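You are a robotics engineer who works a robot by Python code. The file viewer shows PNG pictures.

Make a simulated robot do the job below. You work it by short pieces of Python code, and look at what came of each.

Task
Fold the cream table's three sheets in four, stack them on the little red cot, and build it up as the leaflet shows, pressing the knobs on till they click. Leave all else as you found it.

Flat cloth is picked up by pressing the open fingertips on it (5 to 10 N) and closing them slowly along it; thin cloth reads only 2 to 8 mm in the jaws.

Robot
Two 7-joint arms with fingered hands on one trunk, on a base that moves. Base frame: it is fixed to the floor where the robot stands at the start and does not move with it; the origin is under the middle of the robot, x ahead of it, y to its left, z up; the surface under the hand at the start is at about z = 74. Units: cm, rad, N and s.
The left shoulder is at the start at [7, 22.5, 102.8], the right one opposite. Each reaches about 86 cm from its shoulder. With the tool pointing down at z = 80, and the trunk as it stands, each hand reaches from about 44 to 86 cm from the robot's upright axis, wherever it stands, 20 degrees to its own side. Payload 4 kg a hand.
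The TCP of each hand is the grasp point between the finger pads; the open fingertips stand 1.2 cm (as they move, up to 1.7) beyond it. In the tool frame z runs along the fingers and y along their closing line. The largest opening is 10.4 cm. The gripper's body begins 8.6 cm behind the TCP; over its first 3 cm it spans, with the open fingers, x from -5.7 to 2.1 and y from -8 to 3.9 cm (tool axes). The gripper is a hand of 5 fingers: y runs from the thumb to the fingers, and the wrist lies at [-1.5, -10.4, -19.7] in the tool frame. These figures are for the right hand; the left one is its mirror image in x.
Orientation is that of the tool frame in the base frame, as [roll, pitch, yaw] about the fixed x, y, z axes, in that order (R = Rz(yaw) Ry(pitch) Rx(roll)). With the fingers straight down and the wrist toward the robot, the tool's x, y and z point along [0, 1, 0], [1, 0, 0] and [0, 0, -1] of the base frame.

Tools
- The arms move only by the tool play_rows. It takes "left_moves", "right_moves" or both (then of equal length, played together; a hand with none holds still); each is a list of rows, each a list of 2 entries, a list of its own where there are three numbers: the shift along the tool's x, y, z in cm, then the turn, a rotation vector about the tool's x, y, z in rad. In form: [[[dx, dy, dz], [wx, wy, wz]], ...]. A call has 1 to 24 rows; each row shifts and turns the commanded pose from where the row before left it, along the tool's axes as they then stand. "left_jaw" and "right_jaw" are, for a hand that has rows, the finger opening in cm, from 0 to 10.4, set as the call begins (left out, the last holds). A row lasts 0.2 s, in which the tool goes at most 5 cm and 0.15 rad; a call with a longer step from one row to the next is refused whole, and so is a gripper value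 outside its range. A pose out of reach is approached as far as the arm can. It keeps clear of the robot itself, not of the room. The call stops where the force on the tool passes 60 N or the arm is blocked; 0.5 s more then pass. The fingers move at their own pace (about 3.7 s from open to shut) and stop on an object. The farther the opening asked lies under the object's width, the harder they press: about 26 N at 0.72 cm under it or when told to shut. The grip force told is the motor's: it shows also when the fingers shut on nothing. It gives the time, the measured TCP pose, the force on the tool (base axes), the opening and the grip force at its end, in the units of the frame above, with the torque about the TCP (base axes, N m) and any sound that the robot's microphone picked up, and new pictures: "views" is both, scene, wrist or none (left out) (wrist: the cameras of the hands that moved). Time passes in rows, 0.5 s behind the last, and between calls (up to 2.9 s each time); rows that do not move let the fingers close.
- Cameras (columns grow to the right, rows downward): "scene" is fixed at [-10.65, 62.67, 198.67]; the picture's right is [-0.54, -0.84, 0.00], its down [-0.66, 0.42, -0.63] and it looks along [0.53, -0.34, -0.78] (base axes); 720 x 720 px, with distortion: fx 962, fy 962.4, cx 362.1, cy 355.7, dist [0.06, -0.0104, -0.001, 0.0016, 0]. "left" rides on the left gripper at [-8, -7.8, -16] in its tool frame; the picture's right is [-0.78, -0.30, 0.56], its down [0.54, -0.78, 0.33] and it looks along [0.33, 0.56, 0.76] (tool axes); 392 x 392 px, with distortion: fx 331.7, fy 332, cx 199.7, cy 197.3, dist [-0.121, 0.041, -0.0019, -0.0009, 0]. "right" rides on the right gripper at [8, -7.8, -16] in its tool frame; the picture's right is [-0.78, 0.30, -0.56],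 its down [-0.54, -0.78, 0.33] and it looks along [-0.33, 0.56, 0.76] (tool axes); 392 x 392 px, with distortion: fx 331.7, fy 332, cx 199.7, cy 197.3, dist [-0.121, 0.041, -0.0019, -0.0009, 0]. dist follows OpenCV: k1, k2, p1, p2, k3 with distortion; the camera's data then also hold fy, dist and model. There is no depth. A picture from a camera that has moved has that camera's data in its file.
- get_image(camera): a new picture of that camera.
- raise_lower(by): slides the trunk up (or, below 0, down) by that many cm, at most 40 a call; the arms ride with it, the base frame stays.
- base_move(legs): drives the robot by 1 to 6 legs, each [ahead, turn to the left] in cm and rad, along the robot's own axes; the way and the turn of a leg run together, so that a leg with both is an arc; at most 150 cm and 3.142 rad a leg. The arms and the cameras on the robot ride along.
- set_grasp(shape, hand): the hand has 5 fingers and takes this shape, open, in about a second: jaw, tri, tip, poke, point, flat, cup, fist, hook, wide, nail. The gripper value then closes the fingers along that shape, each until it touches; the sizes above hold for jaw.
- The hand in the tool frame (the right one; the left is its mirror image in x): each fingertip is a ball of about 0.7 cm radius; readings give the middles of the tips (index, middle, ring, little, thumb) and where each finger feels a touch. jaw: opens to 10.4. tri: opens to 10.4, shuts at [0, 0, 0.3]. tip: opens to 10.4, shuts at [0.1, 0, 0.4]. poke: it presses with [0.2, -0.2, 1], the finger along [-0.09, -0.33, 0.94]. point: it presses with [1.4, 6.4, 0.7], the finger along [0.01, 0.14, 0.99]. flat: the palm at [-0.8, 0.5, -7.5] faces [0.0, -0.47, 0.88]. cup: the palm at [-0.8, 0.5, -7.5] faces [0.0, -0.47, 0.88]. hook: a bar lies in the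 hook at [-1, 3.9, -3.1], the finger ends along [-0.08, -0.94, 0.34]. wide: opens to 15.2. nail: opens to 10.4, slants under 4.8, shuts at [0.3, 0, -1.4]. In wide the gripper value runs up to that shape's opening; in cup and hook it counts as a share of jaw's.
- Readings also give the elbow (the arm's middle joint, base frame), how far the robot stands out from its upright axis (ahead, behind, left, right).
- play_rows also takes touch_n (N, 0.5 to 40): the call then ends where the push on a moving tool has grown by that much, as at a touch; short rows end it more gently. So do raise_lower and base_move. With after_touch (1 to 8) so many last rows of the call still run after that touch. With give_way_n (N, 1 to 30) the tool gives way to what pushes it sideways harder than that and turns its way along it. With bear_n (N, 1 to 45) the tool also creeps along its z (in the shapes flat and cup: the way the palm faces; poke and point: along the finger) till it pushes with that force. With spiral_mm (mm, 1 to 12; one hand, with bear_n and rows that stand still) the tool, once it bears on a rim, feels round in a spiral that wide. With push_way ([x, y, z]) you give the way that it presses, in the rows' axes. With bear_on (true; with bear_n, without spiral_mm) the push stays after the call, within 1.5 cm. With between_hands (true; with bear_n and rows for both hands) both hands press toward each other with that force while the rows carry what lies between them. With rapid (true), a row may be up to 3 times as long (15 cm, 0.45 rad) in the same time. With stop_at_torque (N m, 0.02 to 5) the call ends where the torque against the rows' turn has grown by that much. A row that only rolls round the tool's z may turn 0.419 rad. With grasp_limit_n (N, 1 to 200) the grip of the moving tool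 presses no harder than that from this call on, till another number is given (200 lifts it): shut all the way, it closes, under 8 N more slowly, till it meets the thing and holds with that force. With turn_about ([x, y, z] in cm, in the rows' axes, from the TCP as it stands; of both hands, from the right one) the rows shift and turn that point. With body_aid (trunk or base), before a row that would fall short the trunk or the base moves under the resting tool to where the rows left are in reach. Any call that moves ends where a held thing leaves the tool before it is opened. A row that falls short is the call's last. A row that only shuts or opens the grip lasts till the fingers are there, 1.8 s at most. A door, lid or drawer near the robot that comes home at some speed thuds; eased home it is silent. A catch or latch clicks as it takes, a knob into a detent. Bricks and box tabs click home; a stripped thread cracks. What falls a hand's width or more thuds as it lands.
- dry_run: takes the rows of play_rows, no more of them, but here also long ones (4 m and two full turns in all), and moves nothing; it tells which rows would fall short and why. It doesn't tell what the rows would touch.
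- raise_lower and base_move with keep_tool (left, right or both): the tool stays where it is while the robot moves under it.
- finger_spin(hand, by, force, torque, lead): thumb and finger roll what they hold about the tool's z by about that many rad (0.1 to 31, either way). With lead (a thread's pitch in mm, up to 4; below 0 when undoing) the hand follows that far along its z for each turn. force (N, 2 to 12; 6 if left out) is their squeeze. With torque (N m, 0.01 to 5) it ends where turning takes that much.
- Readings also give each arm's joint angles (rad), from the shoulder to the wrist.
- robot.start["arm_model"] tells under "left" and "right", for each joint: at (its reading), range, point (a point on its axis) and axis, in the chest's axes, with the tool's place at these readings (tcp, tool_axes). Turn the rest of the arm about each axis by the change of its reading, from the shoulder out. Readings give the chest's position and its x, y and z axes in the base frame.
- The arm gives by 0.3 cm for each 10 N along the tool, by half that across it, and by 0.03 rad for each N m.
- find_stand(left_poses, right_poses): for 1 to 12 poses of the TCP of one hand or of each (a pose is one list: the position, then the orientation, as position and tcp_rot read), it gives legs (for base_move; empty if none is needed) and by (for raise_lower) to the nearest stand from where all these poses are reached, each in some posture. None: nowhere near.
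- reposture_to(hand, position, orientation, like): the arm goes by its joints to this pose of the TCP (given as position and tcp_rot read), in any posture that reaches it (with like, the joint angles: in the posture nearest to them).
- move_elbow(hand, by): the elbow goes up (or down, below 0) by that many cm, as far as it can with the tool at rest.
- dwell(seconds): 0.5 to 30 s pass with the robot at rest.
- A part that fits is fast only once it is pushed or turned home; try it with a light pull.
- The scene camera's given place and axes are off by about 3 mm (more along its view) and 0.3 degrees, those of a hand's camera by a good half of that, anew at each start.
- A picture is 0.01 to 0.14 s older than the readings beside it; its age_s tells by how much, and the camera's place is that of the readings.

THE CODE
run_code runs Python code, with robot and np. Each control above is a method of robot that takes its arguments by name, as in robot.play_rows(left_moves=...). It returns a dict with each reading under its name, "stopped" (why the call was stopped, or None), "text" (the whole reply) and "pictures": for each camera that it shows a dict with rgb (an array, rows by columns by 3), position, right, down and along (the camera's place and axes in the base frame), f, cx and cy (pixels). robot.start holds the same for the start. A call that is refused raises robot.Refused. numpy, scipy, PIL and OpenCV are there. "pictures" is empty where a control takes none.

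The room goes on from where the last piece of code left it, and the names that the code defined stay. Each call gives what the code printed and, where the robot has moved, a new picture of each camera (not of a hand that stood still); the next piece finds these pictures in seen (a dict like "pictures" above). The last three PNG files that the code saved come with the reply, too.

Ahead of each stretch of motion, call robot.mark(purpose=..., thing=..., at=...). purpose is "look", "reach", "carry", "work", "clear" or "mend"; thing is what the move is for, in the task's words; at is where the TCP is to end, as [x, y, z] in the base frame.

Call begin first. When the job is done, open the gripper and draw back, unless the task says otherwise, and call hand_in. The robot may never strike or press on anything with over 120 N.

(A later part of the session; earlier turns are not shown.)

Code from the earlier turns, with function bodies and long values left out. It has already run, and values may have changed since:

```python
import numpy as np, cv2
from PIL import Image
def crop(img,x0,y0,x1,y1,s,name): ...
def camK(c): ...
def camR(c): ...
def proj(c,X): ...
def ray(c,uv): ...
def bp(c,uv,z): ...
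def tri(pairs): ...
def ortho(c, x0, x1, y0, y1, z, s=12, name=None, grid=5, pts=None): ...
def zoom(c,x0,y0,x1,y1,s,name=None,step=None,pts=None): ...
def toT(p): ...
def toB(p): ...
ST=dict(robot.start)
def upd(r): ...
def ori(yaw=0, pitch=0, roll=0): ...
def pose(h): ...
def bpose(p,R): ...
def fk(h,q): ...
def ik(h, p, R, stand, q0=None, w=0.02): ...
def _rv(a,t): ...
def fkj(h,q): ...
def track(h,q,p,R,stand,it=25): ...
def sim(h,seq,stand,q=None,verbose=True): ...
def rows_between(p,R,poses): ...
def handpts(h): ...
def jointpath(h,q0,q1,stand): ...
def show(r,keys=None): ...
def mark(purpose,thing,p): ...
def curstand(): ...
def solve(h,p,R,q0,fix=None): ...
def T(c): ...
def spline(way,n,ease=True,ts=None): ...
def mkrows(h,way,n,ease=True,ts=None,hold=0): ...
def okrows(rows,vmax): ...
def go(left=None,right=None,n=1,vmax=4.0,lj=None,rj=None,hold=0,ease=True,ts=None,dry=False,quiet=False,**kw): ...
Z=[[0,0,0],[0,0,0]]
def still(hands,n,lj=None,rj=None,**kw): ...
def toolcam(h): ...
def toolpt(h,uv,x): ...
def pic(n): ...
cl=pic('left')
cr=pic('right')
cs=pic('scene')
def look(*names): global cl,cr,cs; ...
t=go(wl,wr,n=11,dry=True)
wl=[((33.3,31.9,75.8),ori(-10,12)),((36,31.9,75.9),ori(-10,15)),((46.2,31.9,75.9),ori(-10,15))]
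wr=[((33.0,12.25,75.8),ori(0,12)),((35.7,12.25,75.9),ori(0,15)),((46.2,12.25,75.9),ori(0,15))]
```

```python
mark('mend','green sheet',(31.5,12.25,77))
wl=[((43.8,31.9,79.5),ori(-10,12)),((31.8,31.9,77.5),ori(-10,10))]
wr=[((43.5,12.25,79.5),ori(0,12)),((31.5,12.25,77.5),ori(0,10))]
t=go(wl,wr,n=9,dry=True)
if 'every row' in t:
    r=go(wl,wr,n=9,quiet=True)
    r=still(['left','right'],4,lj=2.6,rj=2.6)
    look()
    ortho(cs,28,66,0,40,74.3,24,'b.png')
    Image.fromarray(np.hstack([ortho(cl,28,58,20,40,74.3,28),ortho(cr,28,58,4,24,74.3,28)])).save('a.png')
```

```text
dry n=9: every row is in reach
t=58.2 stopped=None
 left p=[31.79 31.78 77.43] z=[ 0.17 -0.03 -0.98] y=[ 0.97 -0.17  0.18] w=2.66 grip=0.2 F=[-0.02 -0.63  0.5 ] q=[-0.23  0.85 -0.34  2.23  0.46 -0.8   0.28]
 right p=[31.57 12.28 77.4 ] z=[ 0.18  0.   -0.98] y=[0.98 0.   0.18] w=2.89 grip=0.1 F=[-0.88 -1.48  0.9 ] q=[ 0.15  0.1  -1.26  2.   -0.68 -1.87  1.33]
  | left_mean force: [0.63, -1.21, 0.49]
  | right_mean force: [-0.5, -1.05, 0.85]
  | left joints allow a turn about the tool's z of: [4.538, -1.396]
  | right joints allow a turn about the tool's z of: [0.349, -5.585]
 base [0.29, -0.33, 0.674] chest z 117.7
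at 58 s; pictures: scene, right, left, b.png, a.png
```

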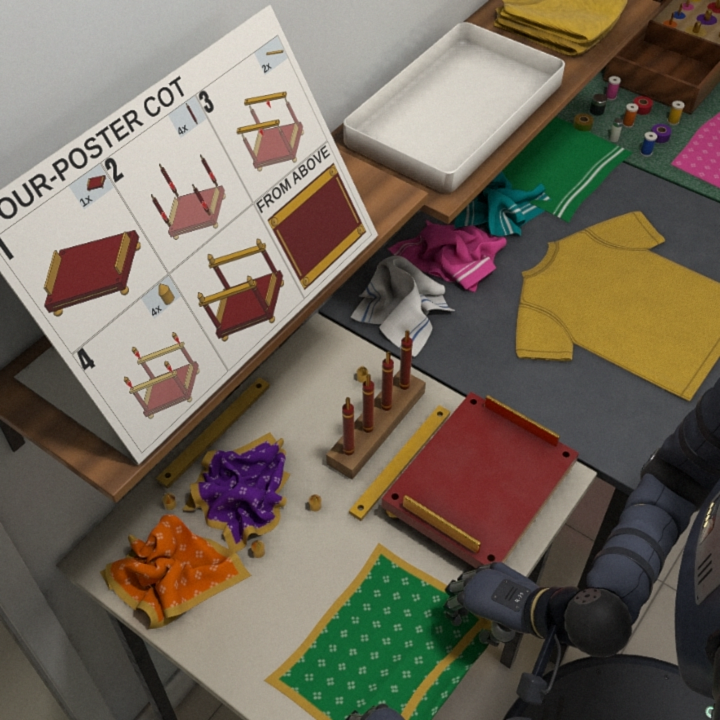

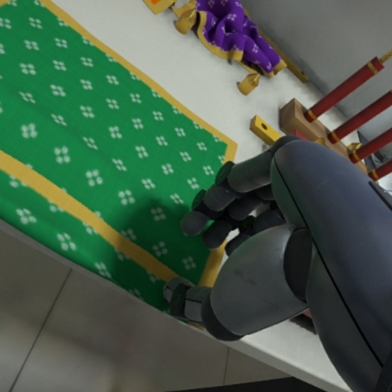

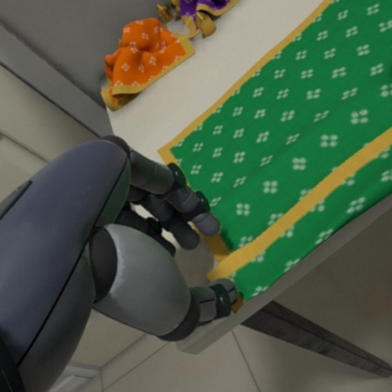

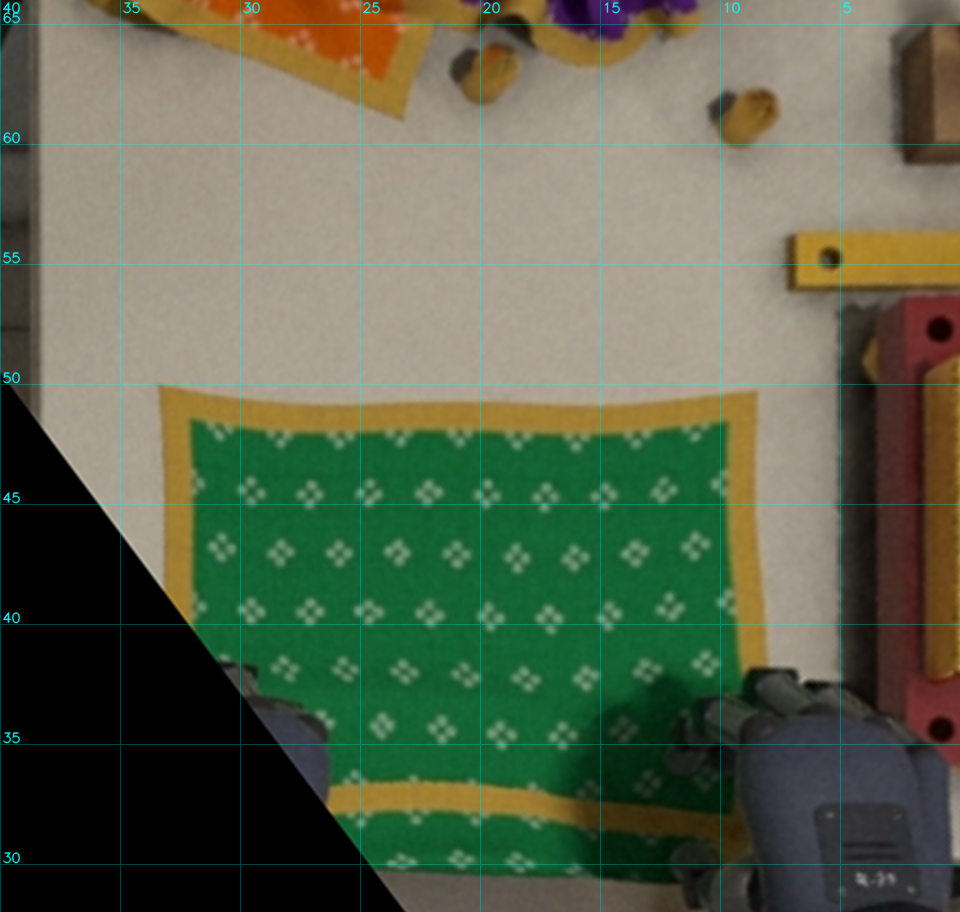

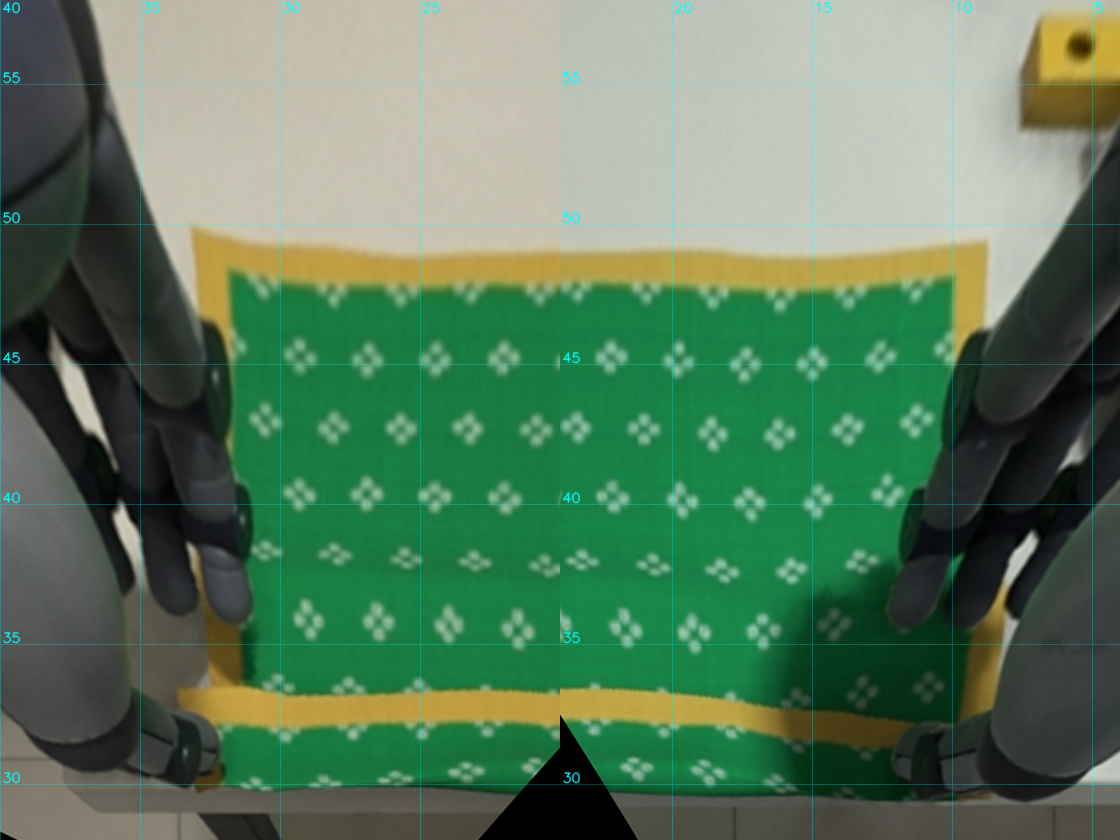

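```python
def pinch(L=None,R=None,dl=(0,0,0),dr=(0,0,0),F=7,n=6):
    # hands stand just over the cloth: press, then shut while shifting by dl/dr (table frame)
    hs=[h for h,x in(('left',L),('right',R)) if x]
    r=robot.play_rows(**{h+'_moves':[Z]*5 for h in hs},bear_n=F,bear_on=True);upd(r)
    print('pressed',[(h,pose(h)[0],ST[h+'_contact_force'][2]) for h in hs],r['stopped'])
    a={}
    for h in hs:
        d=pose(h)[1].T@np.array(dl if h=='left' else dr,float)/5
        a[h+'_moves']=[[[float(x) for x in d],[0,0,0]]]*5+[Z]*(n-5);a[h+'_jaw']=0
    return show(robot.play_rows(**a,bear_n=F))
wl=[((36,31.8,80),ori(-20,5)),((46,31.4,79),ori(-42,0)),((48.0,31.3,76.0),ori(-45))]
wr=[((36,11.8,80),ori(12,5)),((45.7,10.7,79),ori(42,0)),((47.7,10.55,76.0),ori(45))]
t=go(wl,wr,n=9,dry=True)
if 'every row' in t:
    mark('reach','green sheet',(47.7,10.55,75.3))
    r=go(wl,wr,n=9,lj=2.6,rj=2.6,quiet=True)
    look('left','right');a0=np.hstack([zoom(cl,110,150,310,350,3),zoom(cr,90,150,290,350,3)])
    mark('work','green sheet',(47.7,11.3,75.3))
    pinch(True,True,(0,-.8,0),(0,.8,0))
    look()
    Image.fromarray(np.vstack([a0,np.hstack([zoom(cl,110,150,310,350,3),zoom(cr,90,150,290,350,3)])])).save('a.png')
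```

```text
dry n=9: every row is in reach
pressed [('left', array([48.05, 31.71, 75.25]), 6.9), ('right', array([47.7 , 10.47, 75.09]), 3.5)] None
t=63.7 stopped=None
 left p=[48.02 30.95 75.36] z=[ 0.01  0.01 -1.  ] y=[ 0.71 -0.7  -0.  ] w=0.00 grip=26.8 F=[ 0.82 -0.95  6.8 ] q=[ 0.6   0.57 -0.74  1.47  1.16 -1.07 -0.64]
 right p=[47.62 11.2  75.21] z=[ 0. -0. -1.] y=[0.71 0.71 0.  ] w=0.00 grip=26.2 F=[-0.59 -2.13  5.9 ] q=[ 0.47  0.43 -0.93  1.83  0.31 -1.19  0.53]
  | left_touch: [-, [0.72, 0.06, 1.31], -, -, [-0.34, -1.29, 1.36]]
  | left joints allow a turn about the tool's z of: [2.269, -2.793]
  | right joints allow a turn about the tool's z of: [1.396, -3.491]
 base [0.29, -0.34, 0.674] chest z 117.7
at 64 s; pictures: scene, right, left, a.png
```

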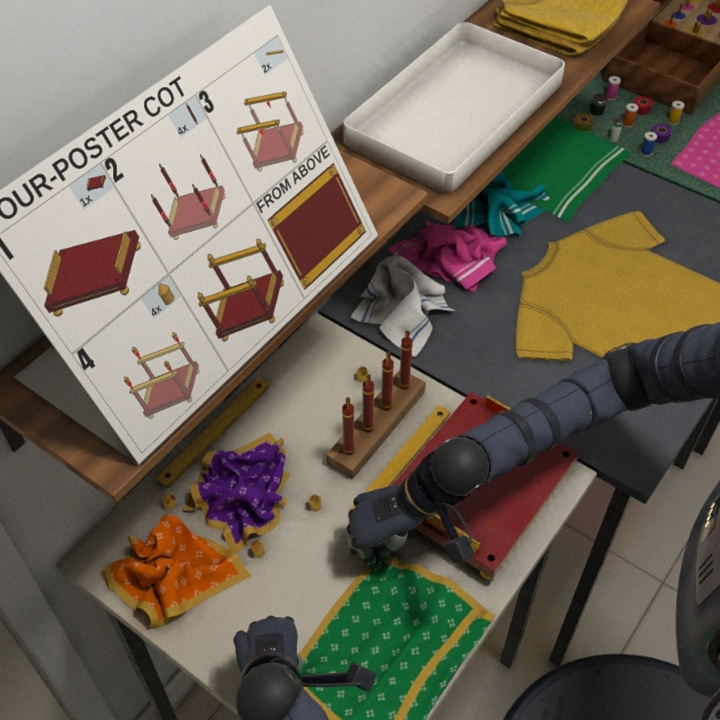

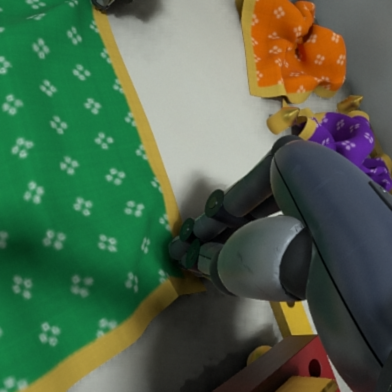

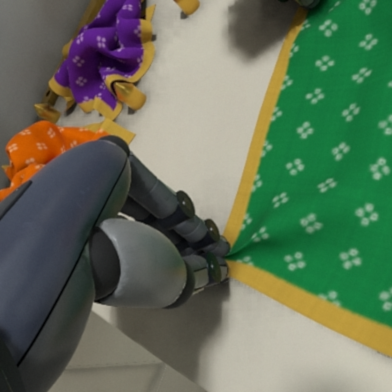

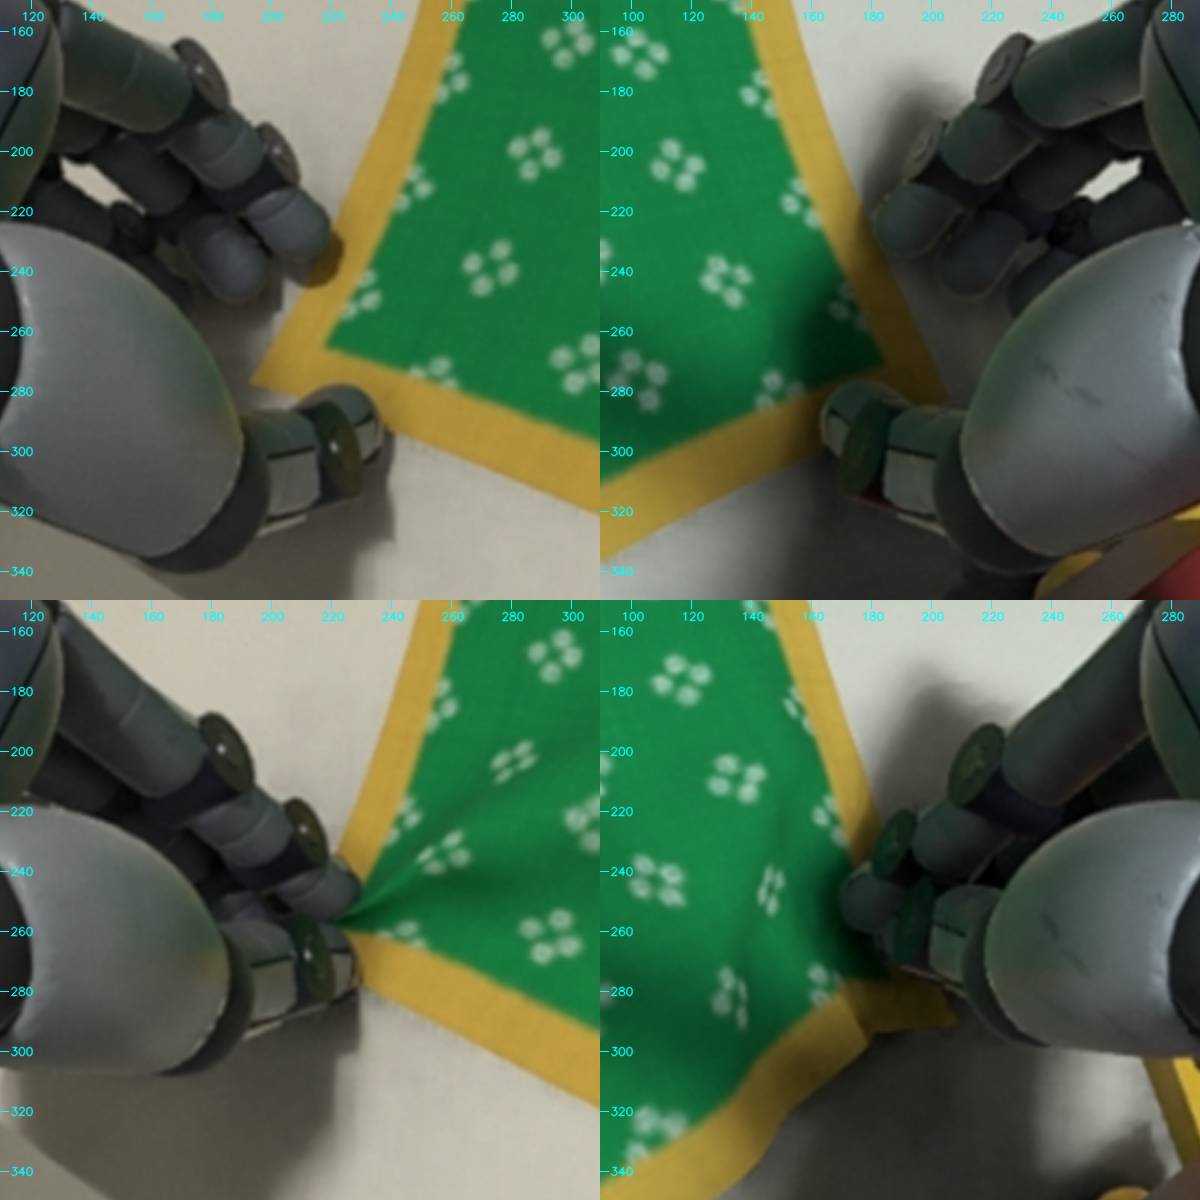

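```python
mark('mend','green sheet',(47.3,12,77))
r=go(None,[((47.3,11.8,77.2),ori(40))],n=5,rj=2.8)
look()
zoom(cr,60,120,320,380,3.5,'a.png');ortho(cr,38,56,2,22,74.2,40,'b.png',grid=2)
```

```text
t=65.8 stopped=None
 left p=[48.06 31.   75.32] z=[ 0.01  0.01 -1.  ] y=[ 0.71 -0.7  -0.  ] w=0.00 grip=25.9 F=[0.25 0.65 7.7 ] q=[ 0.6   0.57 -0.74  1.47  1.16 -1.07 -0.64]
 right p=[47.28 11.68 76.83] z=[-0.   -0.01 -1.  ] y=[ 0.77  0.64 -0.01] w=2.74 grip=0.1 F=[-0.74 -1.11 -0.9 ] q=[ 0.47  0.39 -0.91  1.87  0.26 -1.29  0.61]
  | left_touch: [-, [0.93, -0.01, 1.23], -, -, [-0.37, -1.19, 1.34]]
  | right joints allow a turn about the tool's z of: [1.396, -3.665]
 base [0.29, -0.34, 0.674] chest z 117.7
at 66 s; pictures: scene, right, a.png, b.png
```

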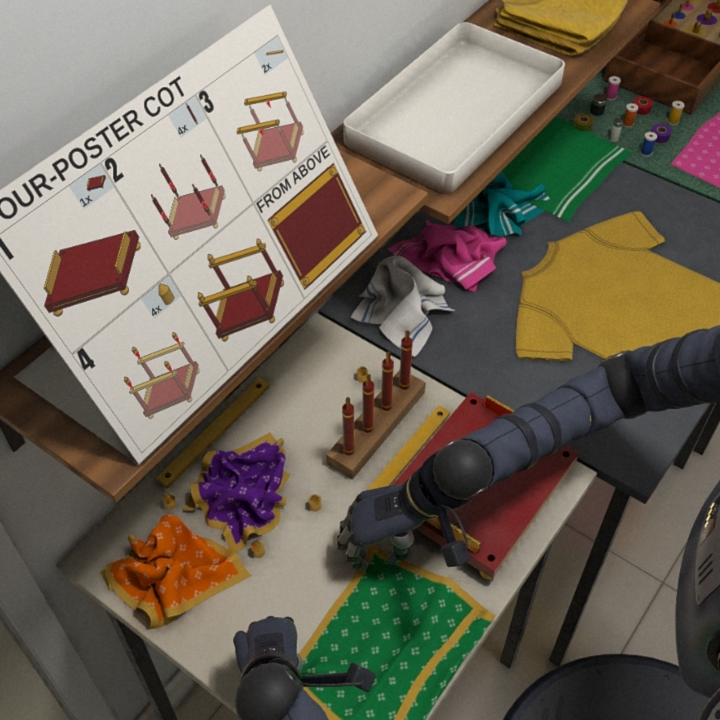

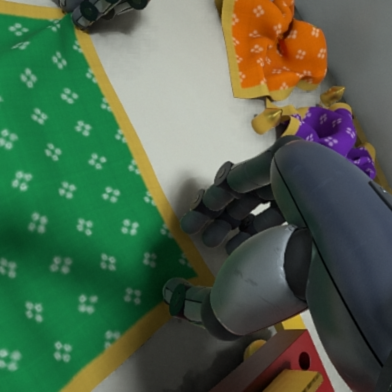

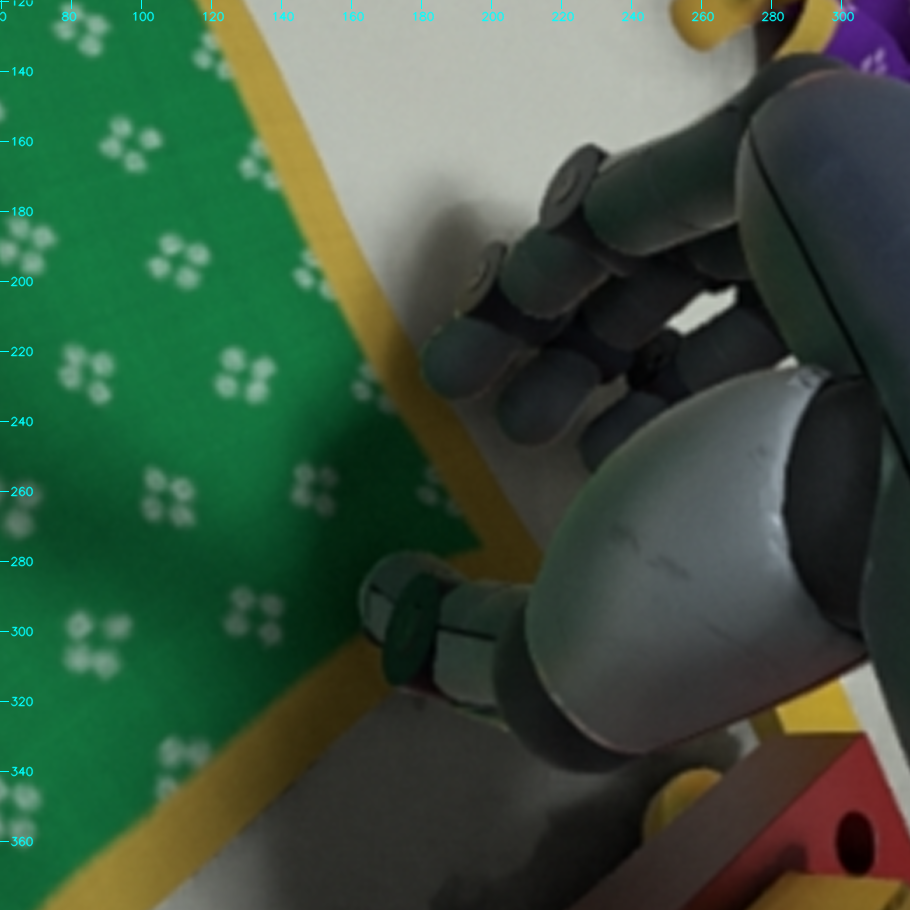

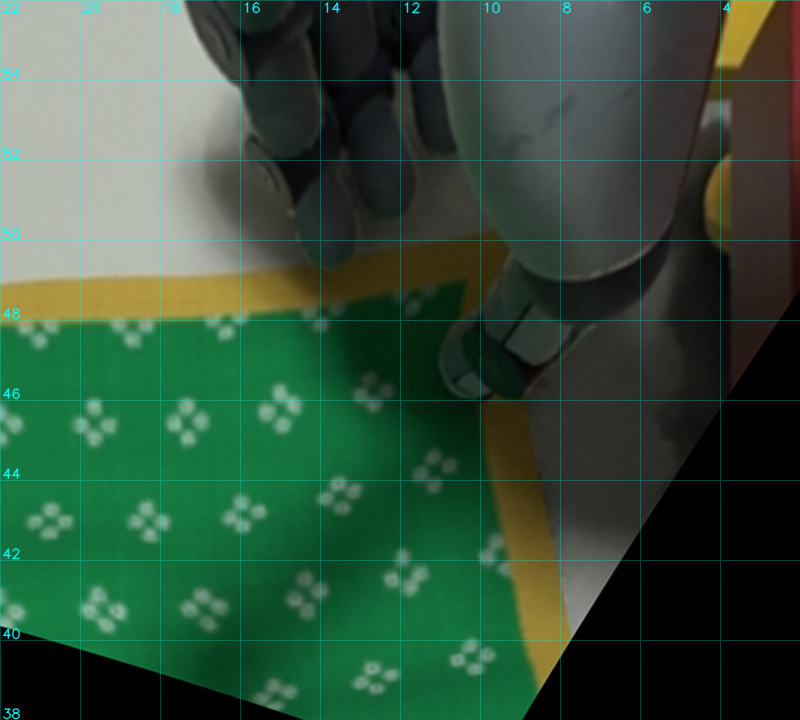

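```python
mark('work','green sheet',(47.5,12.0,75.3))
r=go(None,[((47.5,11.55,75.9),ori(40))],n=2,quiet=True)
pinch(False,True,dr=(0,.5,0))
look()
zoom(cr,60,120,320,380,3.5,'a.png')
```

```text
pressed [('right', array([47.5 , 11.58, 75.22]), 7.4)] None
t=70.6 stopped=stopped in row 6 (right hand): the held thing left the tool; the commanded pose is now the measured one
 left p=[48.07 31.07 75.34] z=[ 0.01  0.01 -1.  ] y=[ 0.71 -0.7   0.  ] w=0.00 grip=25.8 F=[0.96 0.28 0.8 ] q=[ 0.6   0.57 -0.74  1.47  1.16 -1.07 -0.64]
 right p=[47.67 12.16 75.29] z=[ 0.01  0.01 -1.  ] y=[0.77 0.64 0.01] w=0.00 grip=0.1 F=[ 0.34 -1.94  5.4 ] q=[ 0.45  0.38 -0.92  1.82  0.22 -1.23  0.61]
  | right joints allow a turn about the tool's z of: [1.222, -3.491]
  | stopped in row 6 (right hand): the held thing left the tool; the commanded pose is now the measured one
 base [0.29, -0.34, 0.674] chest z 117.7
at 71 s; pictures: scene, right, a.png
```

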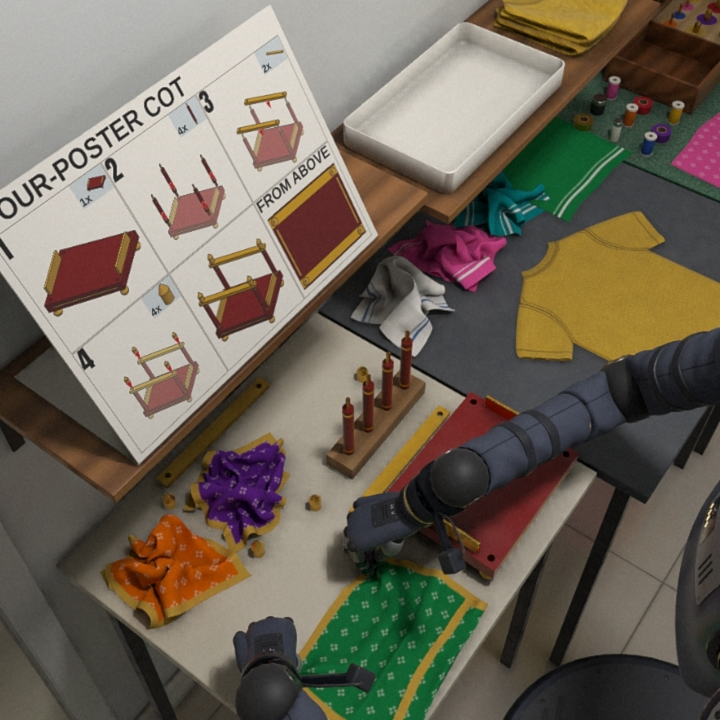

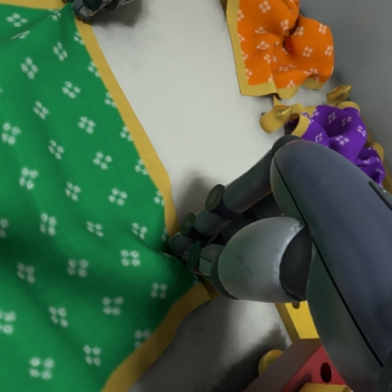

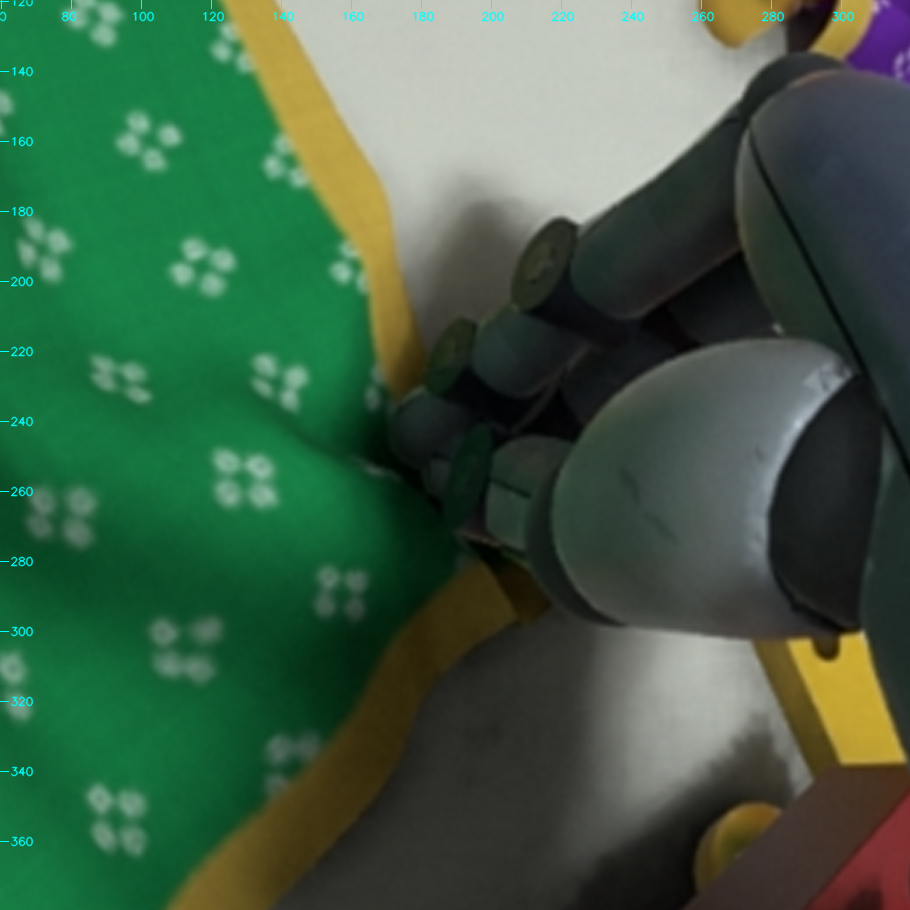

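```python
for h in('left','right'): print(h,ST[h+'_fingertips'],ST.get(h+'_touch'))
r=show(robot.dwell(seconds=0.5))
for h in('left','right'): print(h,ST[h+'_fingertips'],r.get(h+'_touch'))
look()
Image.fromarray(np.hstack([zoom(cl,150,190,270,320,6),zoom(cr,130,190,250,320,6)])).save('a.png')
zoom(cs,320,490,440,610,8,'b.png')
```

```text
left [[-0.7, 0.55, 0.43], [1.0, 0.25, 0.48], [2.81, -0.1, 0.02], [4.3, 0.18, -1.21], [0.0, -0.7, 0.38]] [None, [0.89, 0.0, 1.29], None, None, [-0.35, -1.13, 1.34]]
right [[0.7, 0.75, 0.51], [-1.04, 0.54, 0.52], [-2.66, -0.08, -0.06], [-4.3, 0.22, -1.23], [-0.04, 0.34, 0.12]] [None, None, None, None, [0.44, -2.96, 1.22]]
t=73.6 stopped=None
 left p=[48.09 31.06 75.33] z=[ 0.01  0.01 -1.  ] y=[ 0.71 -0.7   0.  ] w=0.00 grip=26.0 F=[0.81 0.44 2.  ] q=[ 0.6   0.57 -0.74  1.47  1.16 -1.07 -0.64]
 right p=[47.71 12.1  75.26] z=[ 0.01  0.   -1.  ] y=[0.77 0.64 0.01] w=0.00 grip=26.0 F=[ 1.41 -1.07  4.6 ] q=[ 0.45  0.38 -0.92  1.83  0.22 -1.23  0.61]
  | left_mean force: [0.56, 0.66, 1.96]
  | right_mean force: [1.69, -0.47, 4.68]
 base [0.29, -0.34, 0.674] chest z 117.7
left [[-0.7, 0.55, 0.43], [1.0, 0.25, 0.48], [2.81, -0.1, 0.02], [4.3, 0.18, -1.21], [0.0, -0.7, 0.38]] None
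right [[0.82, 0.32, 0.52], [-1.23, 0.07, 0.47], [-2.66, -0.08, -0.06], [-4.3, 0.22, -1.23], [-0.06, 0.75, 0.02]] None
at 74 s; pictures: scene, a.png, b.png
```

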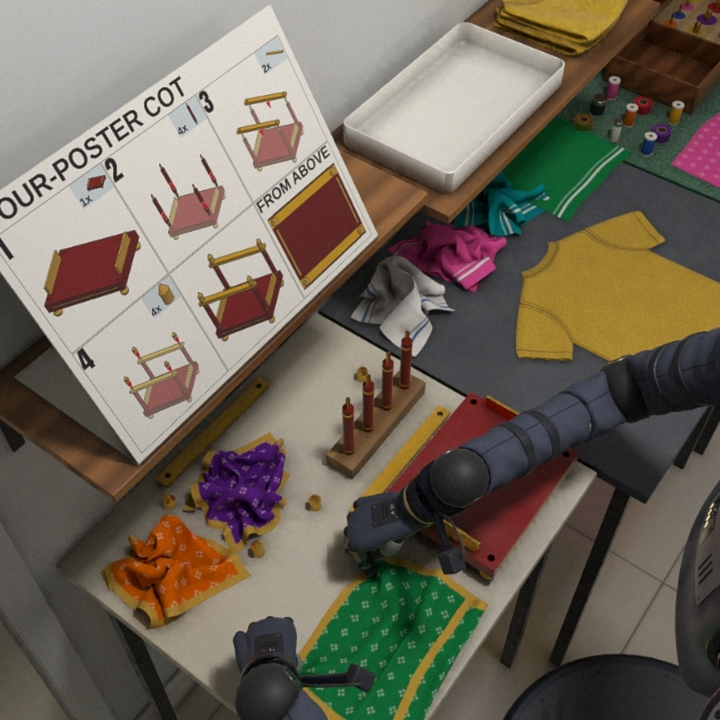

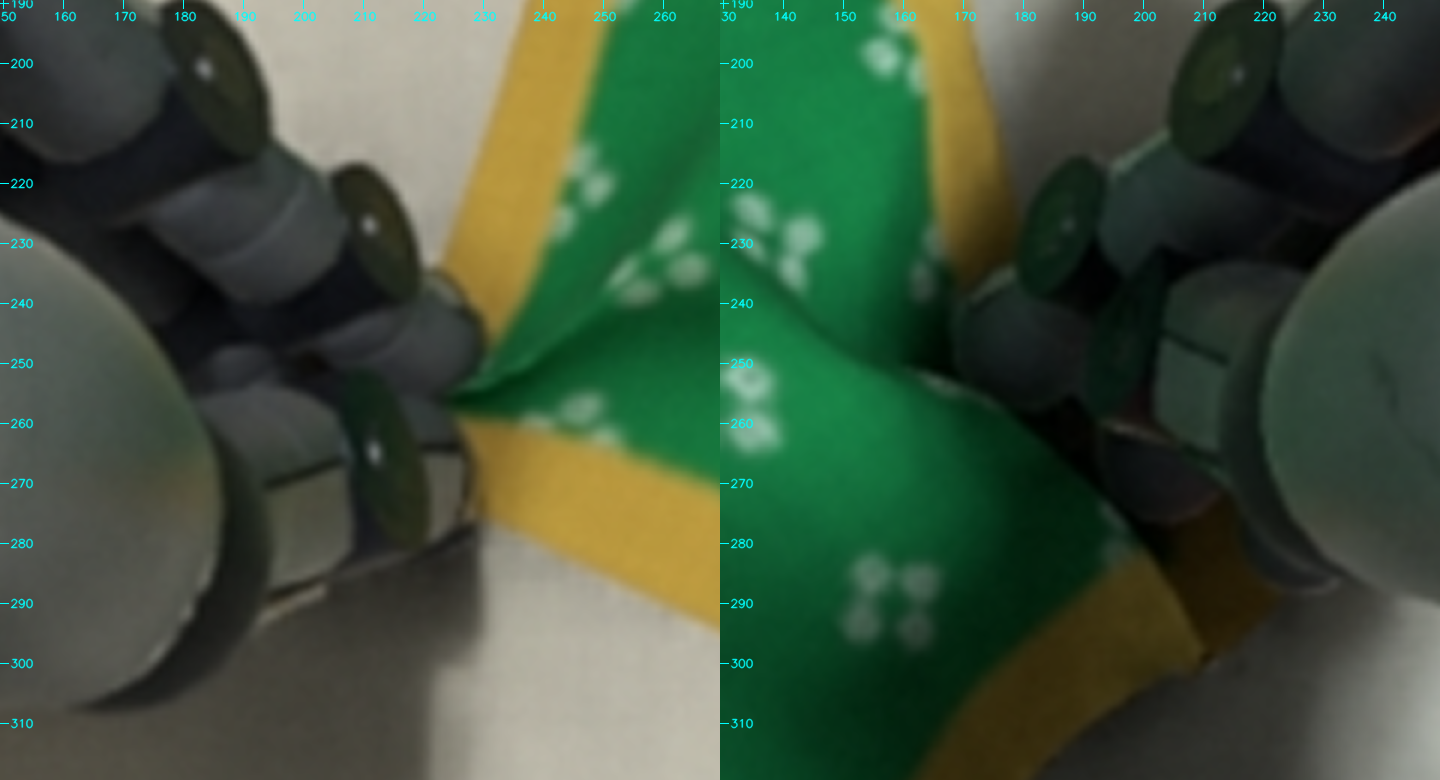

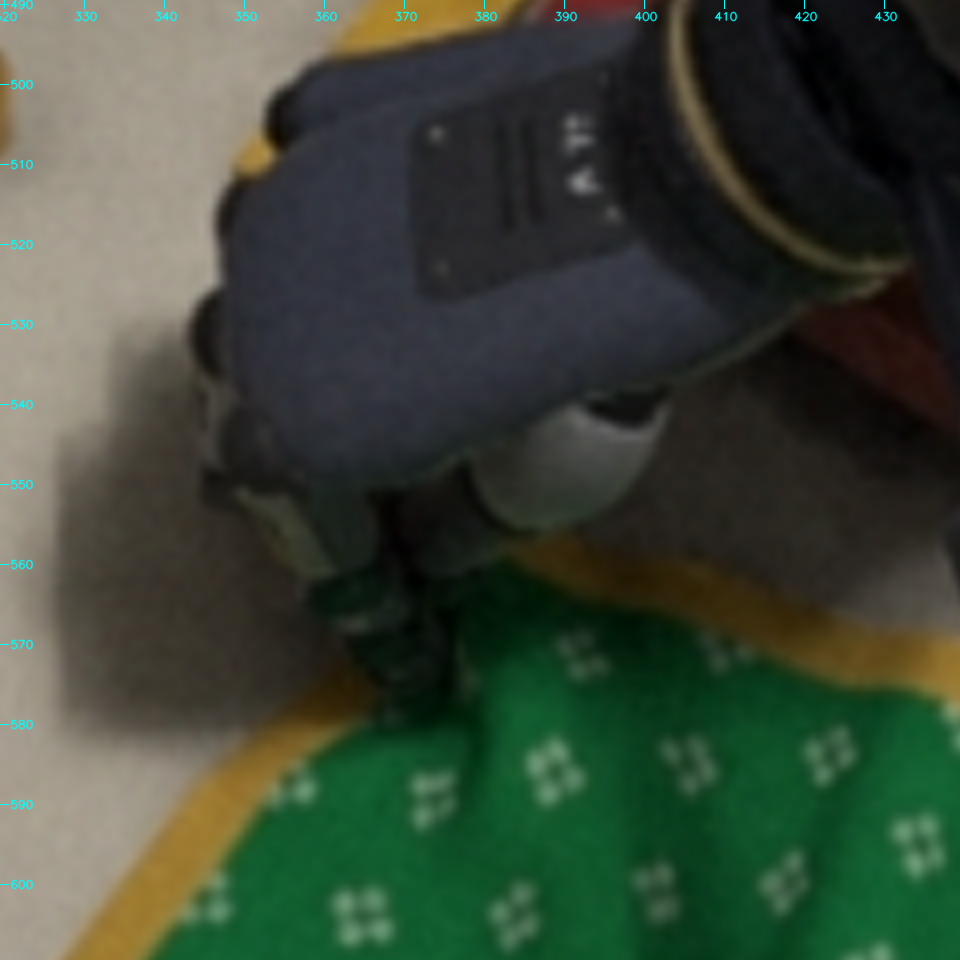

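```python
for h in('left','right'): ST.pop(h+'_touch',None)
mark('mend','green sheet',(48.8,12.5,77.5))
w=[((47.9,12.1,77.0),ori(48)),((48.8,12.6,77.6),ori(90))]
t=go(None,w,n=8,dry=True)
r=go(None,w,n=8,rj=3.4)
look()
zoom(cr,60,120,320,380,3.5,'a.png');ortho(cr,38,56,2,22,74.2,40,'b.png',grid=2);ortho(cs,28,58,2,38,74.2,24,'c.png')
```

```text
dry n=8: every row is in reach
t=76.5 stopped=None
 left p=[48.1  31.06 75.33] z=[ 0.01  0.01 -1.  ] y=[ 0.71 -0.7   0.  ] w=0.00 grip=25.9 F=[0.46 0.36 2.1 ] q=[ 0.6   0.58 -0.74  1.47  1.16 -1.07 -0.64]
 right p=[48.77 12.64 77.39] z=[-0. -0. -1.] y=[-0.01  1.   -0.  ] w=3.33 grip=0.1 F=[ 0.78 -1.9  -1.5 ] q=[ 0.73  0.48 -1.02  1.6   1.12 -1.06 -0.44]
  | right joints allow a turn about the tool's z of: [2.269, -2.618]
 base [0.29, -0.34, 0.674] chest z 117.7
at 76 s; pictures: scene, right, a.png, b.png, c.png
```

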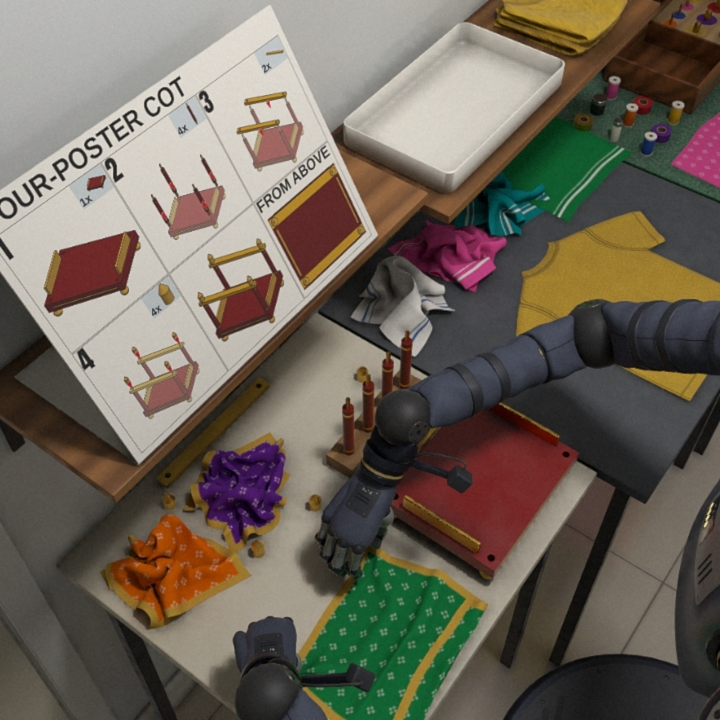

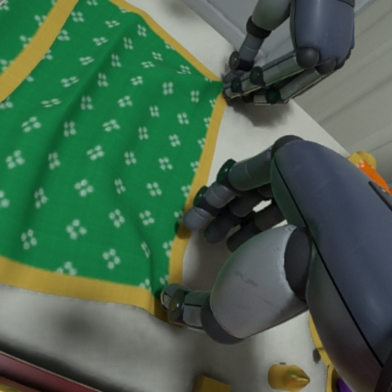

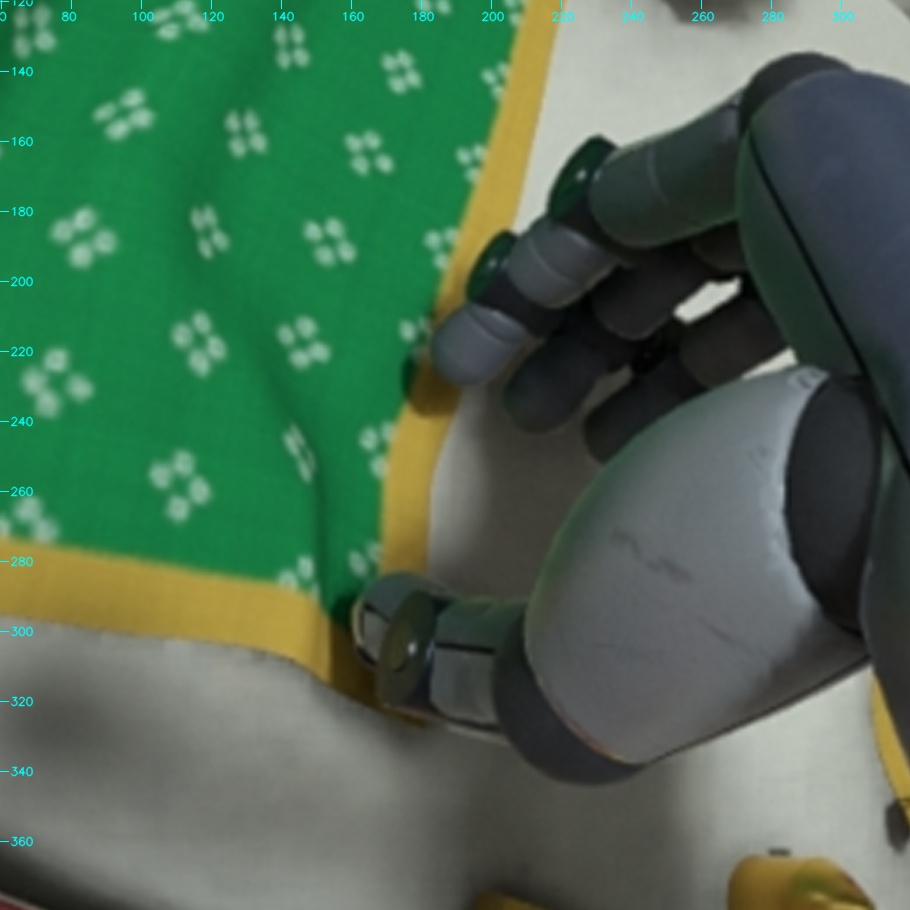

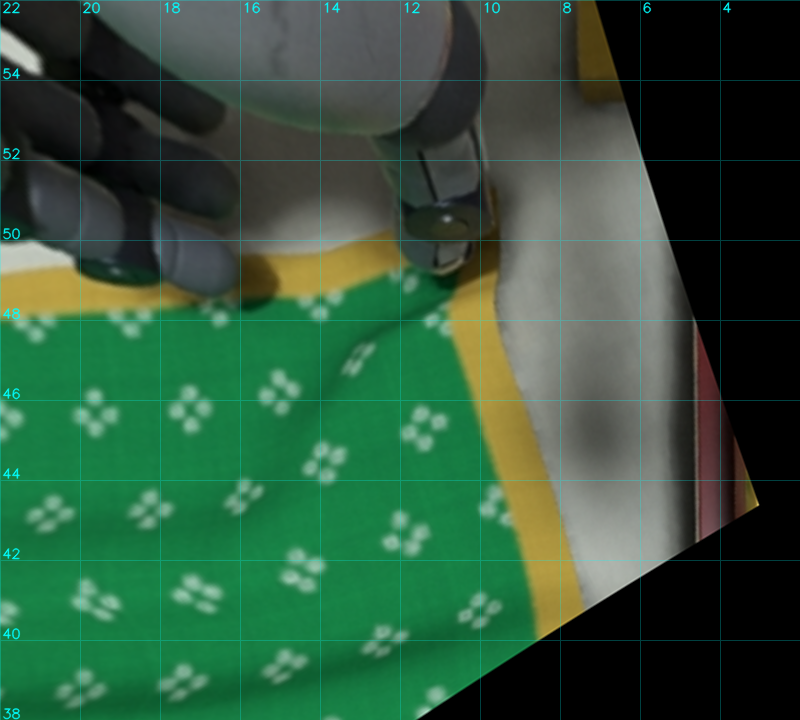

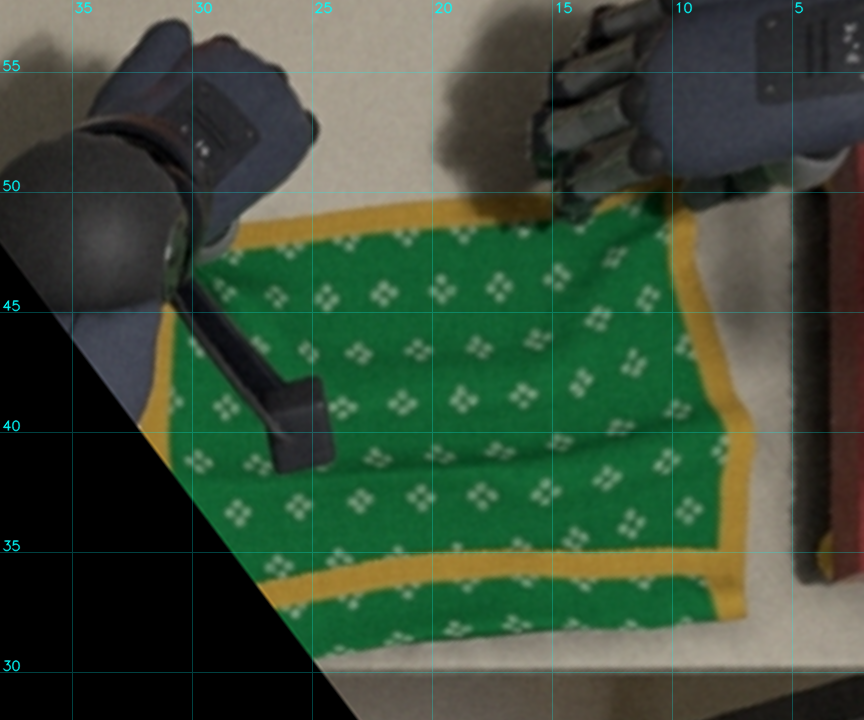

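```python
def pinch(L=None,R=None,F=6,lim=7.8,n=8):
    hs=[h for h,x in(('left',L),('right',R)) if x]
    r=robot.play_rows(**{h+'_moves':[Z]*6 for h in hs},bear_n=F,bear_on=True);upd(r)
    print('pressed',[(h,pose(h)[0],ST[h+'_contact_force'][2],r.get(h+'_touch')) for h in hs],r['stopped'])
    a={}
    for h in hs: a[h+'_moves']=[Z]*n;a[h+'_jaw']=0
    r=show(robot.play_rows(**a,bear_n=F,grasp_limit_n=lim))
    for h in hs: print(h,'tips',ST[h+'_fingertips'])
    return r
mark('work','green sheet',(48.95,13.3,75.3))
r=go([((48.1,29.6,76.2),ori(-45))],[((48.95,13.3,76.1),ori(102))],n=3,quiet=True)
pinch(False,True)
look()
zoom(cr,60,120,320,380,3.5,'a.png')
```

```text
pressed [('right', array([48.95, 13.38, 75.23]), 7.1, None)] None
t=82.2 stopped=None
 left p=[48.   29.58 76.19] z=[-0.  0. -1.] y=[ 0.71 -0.71 -0.  ] w=0.00 grip=26.3 F=[-0.34  0.23  0.7 ] q=[ 0.61  0.56 -0.75  1.5   1.14 -1.09 -0.6 ]
 right p=[48.95 13.37 75.29] z=[ 0.  0. -1.] y=[-0.2   0.98  0.  ] w=0.00 grip=7.5 F=[-1.02 -1.86  5.5 ] q=[ 0.75  0.43 -1.04  1.46  1.26 -1.07 -0.74]
  | left_mean force: [-0.34, 0.12, 0.65]
  | right_mean force: [0.19, -2.0, 5.91]
  | right_touch: [-, -, -, -, [0.34, -1.14, 1.32]]
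  | right joints allow a turn about the tool's z of: [2.269, -2.269]
 base [0.29, -0.34, 0.674] chest z 117.7
right tips [[0.82, 0.27, 0.42], [-1.14, 0.17, 0.37], [-2.74, -0.15, 0.07], [-4.19, 0.21, -1.21], [-0.12, -0.83, 0.41]]
at 82 s; pictures: scene, right, left, a.png
```

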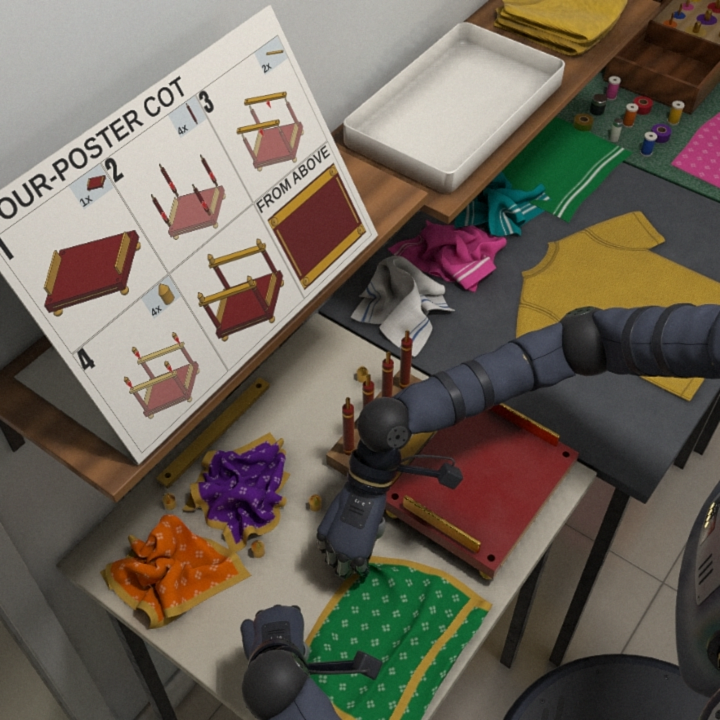

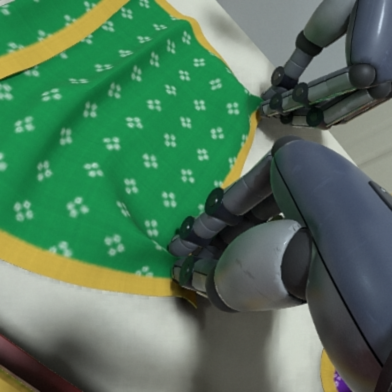

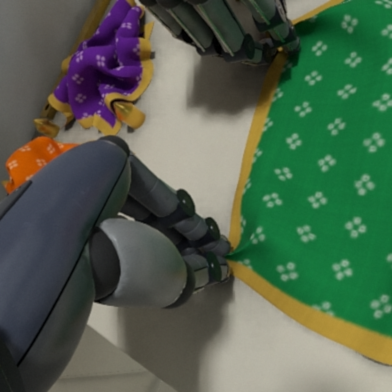

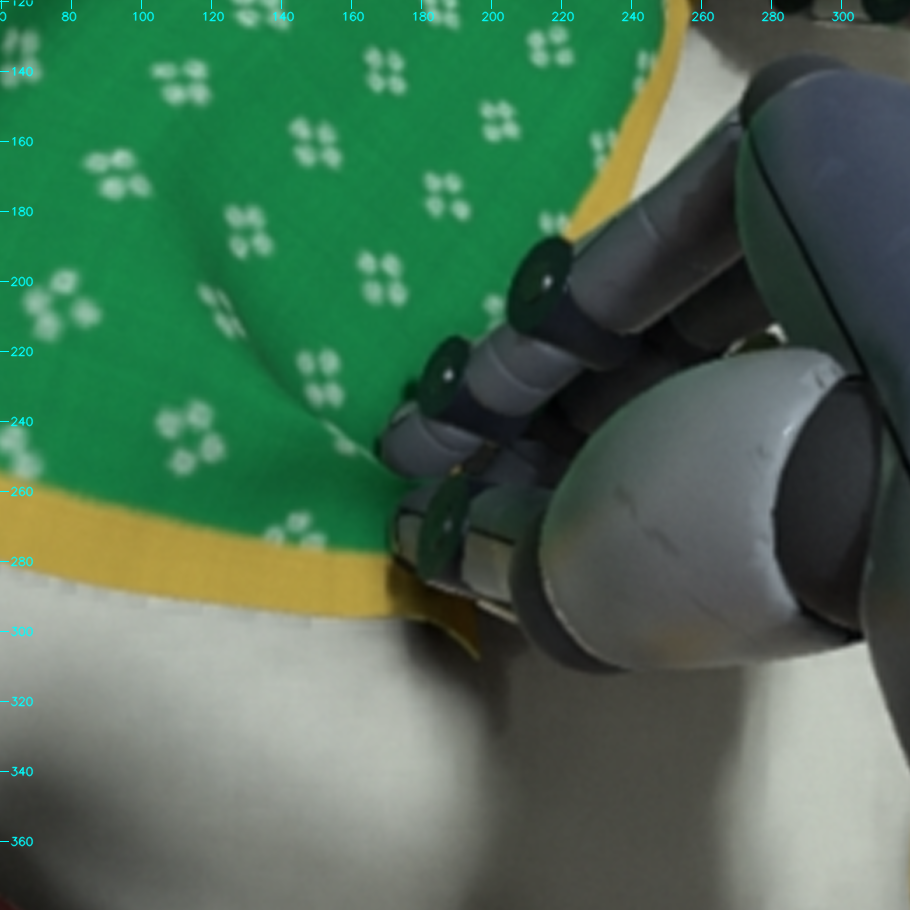

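```python
mark('work','green sheet',(53.5,15.5,76.5))
wl=[((49.5,31.5,81),ori(-45)),((53.3,33.4,78.5),ori(-45)),((53.4,33.4,76.4),ori(-45))]
wr=[((50,13.9,81),ori(95)),((53.6,15.5,78.5),ori(90)),((53.7,15.5,76.4),ori(90))]
r=go(wl,wr,n=8)
look()
ortho(cs,28,62,2,40,74.2,24,'c.png')
```

```text
t=84.2 stopped=None
 left p=[53.5  33.32 76.25] z=[-0. -0. -1.] y=[ 0.7  -0.71 -0.  ] w=0.00 grip=25.9 F=[ 0.26 -2.13  1.2 ] q=[ 0.75  0.46 -0.73  1.19  1.22 -1.12 -0.8 ]
 right p=[53.77 15.43 75.86] z=[-0. -0. -1.] y=[-0.  1. -0.] w=0.00 grip=7.1 F=[-1.54  0.16 -0.7 ] q=[ 0.81  0.35 -1.01  1.31  1.18 -1.04 -0.61]
  | left joints allow a turn about the tool's z of: [0.873, -3.142]
  | right joints allow a turn about the tool's z of: [2.269, -1.222]
 base [0.29, -0.34, 0.674] chest z 117.7
at 84 s; pictures: scene, right, left, c.png
```

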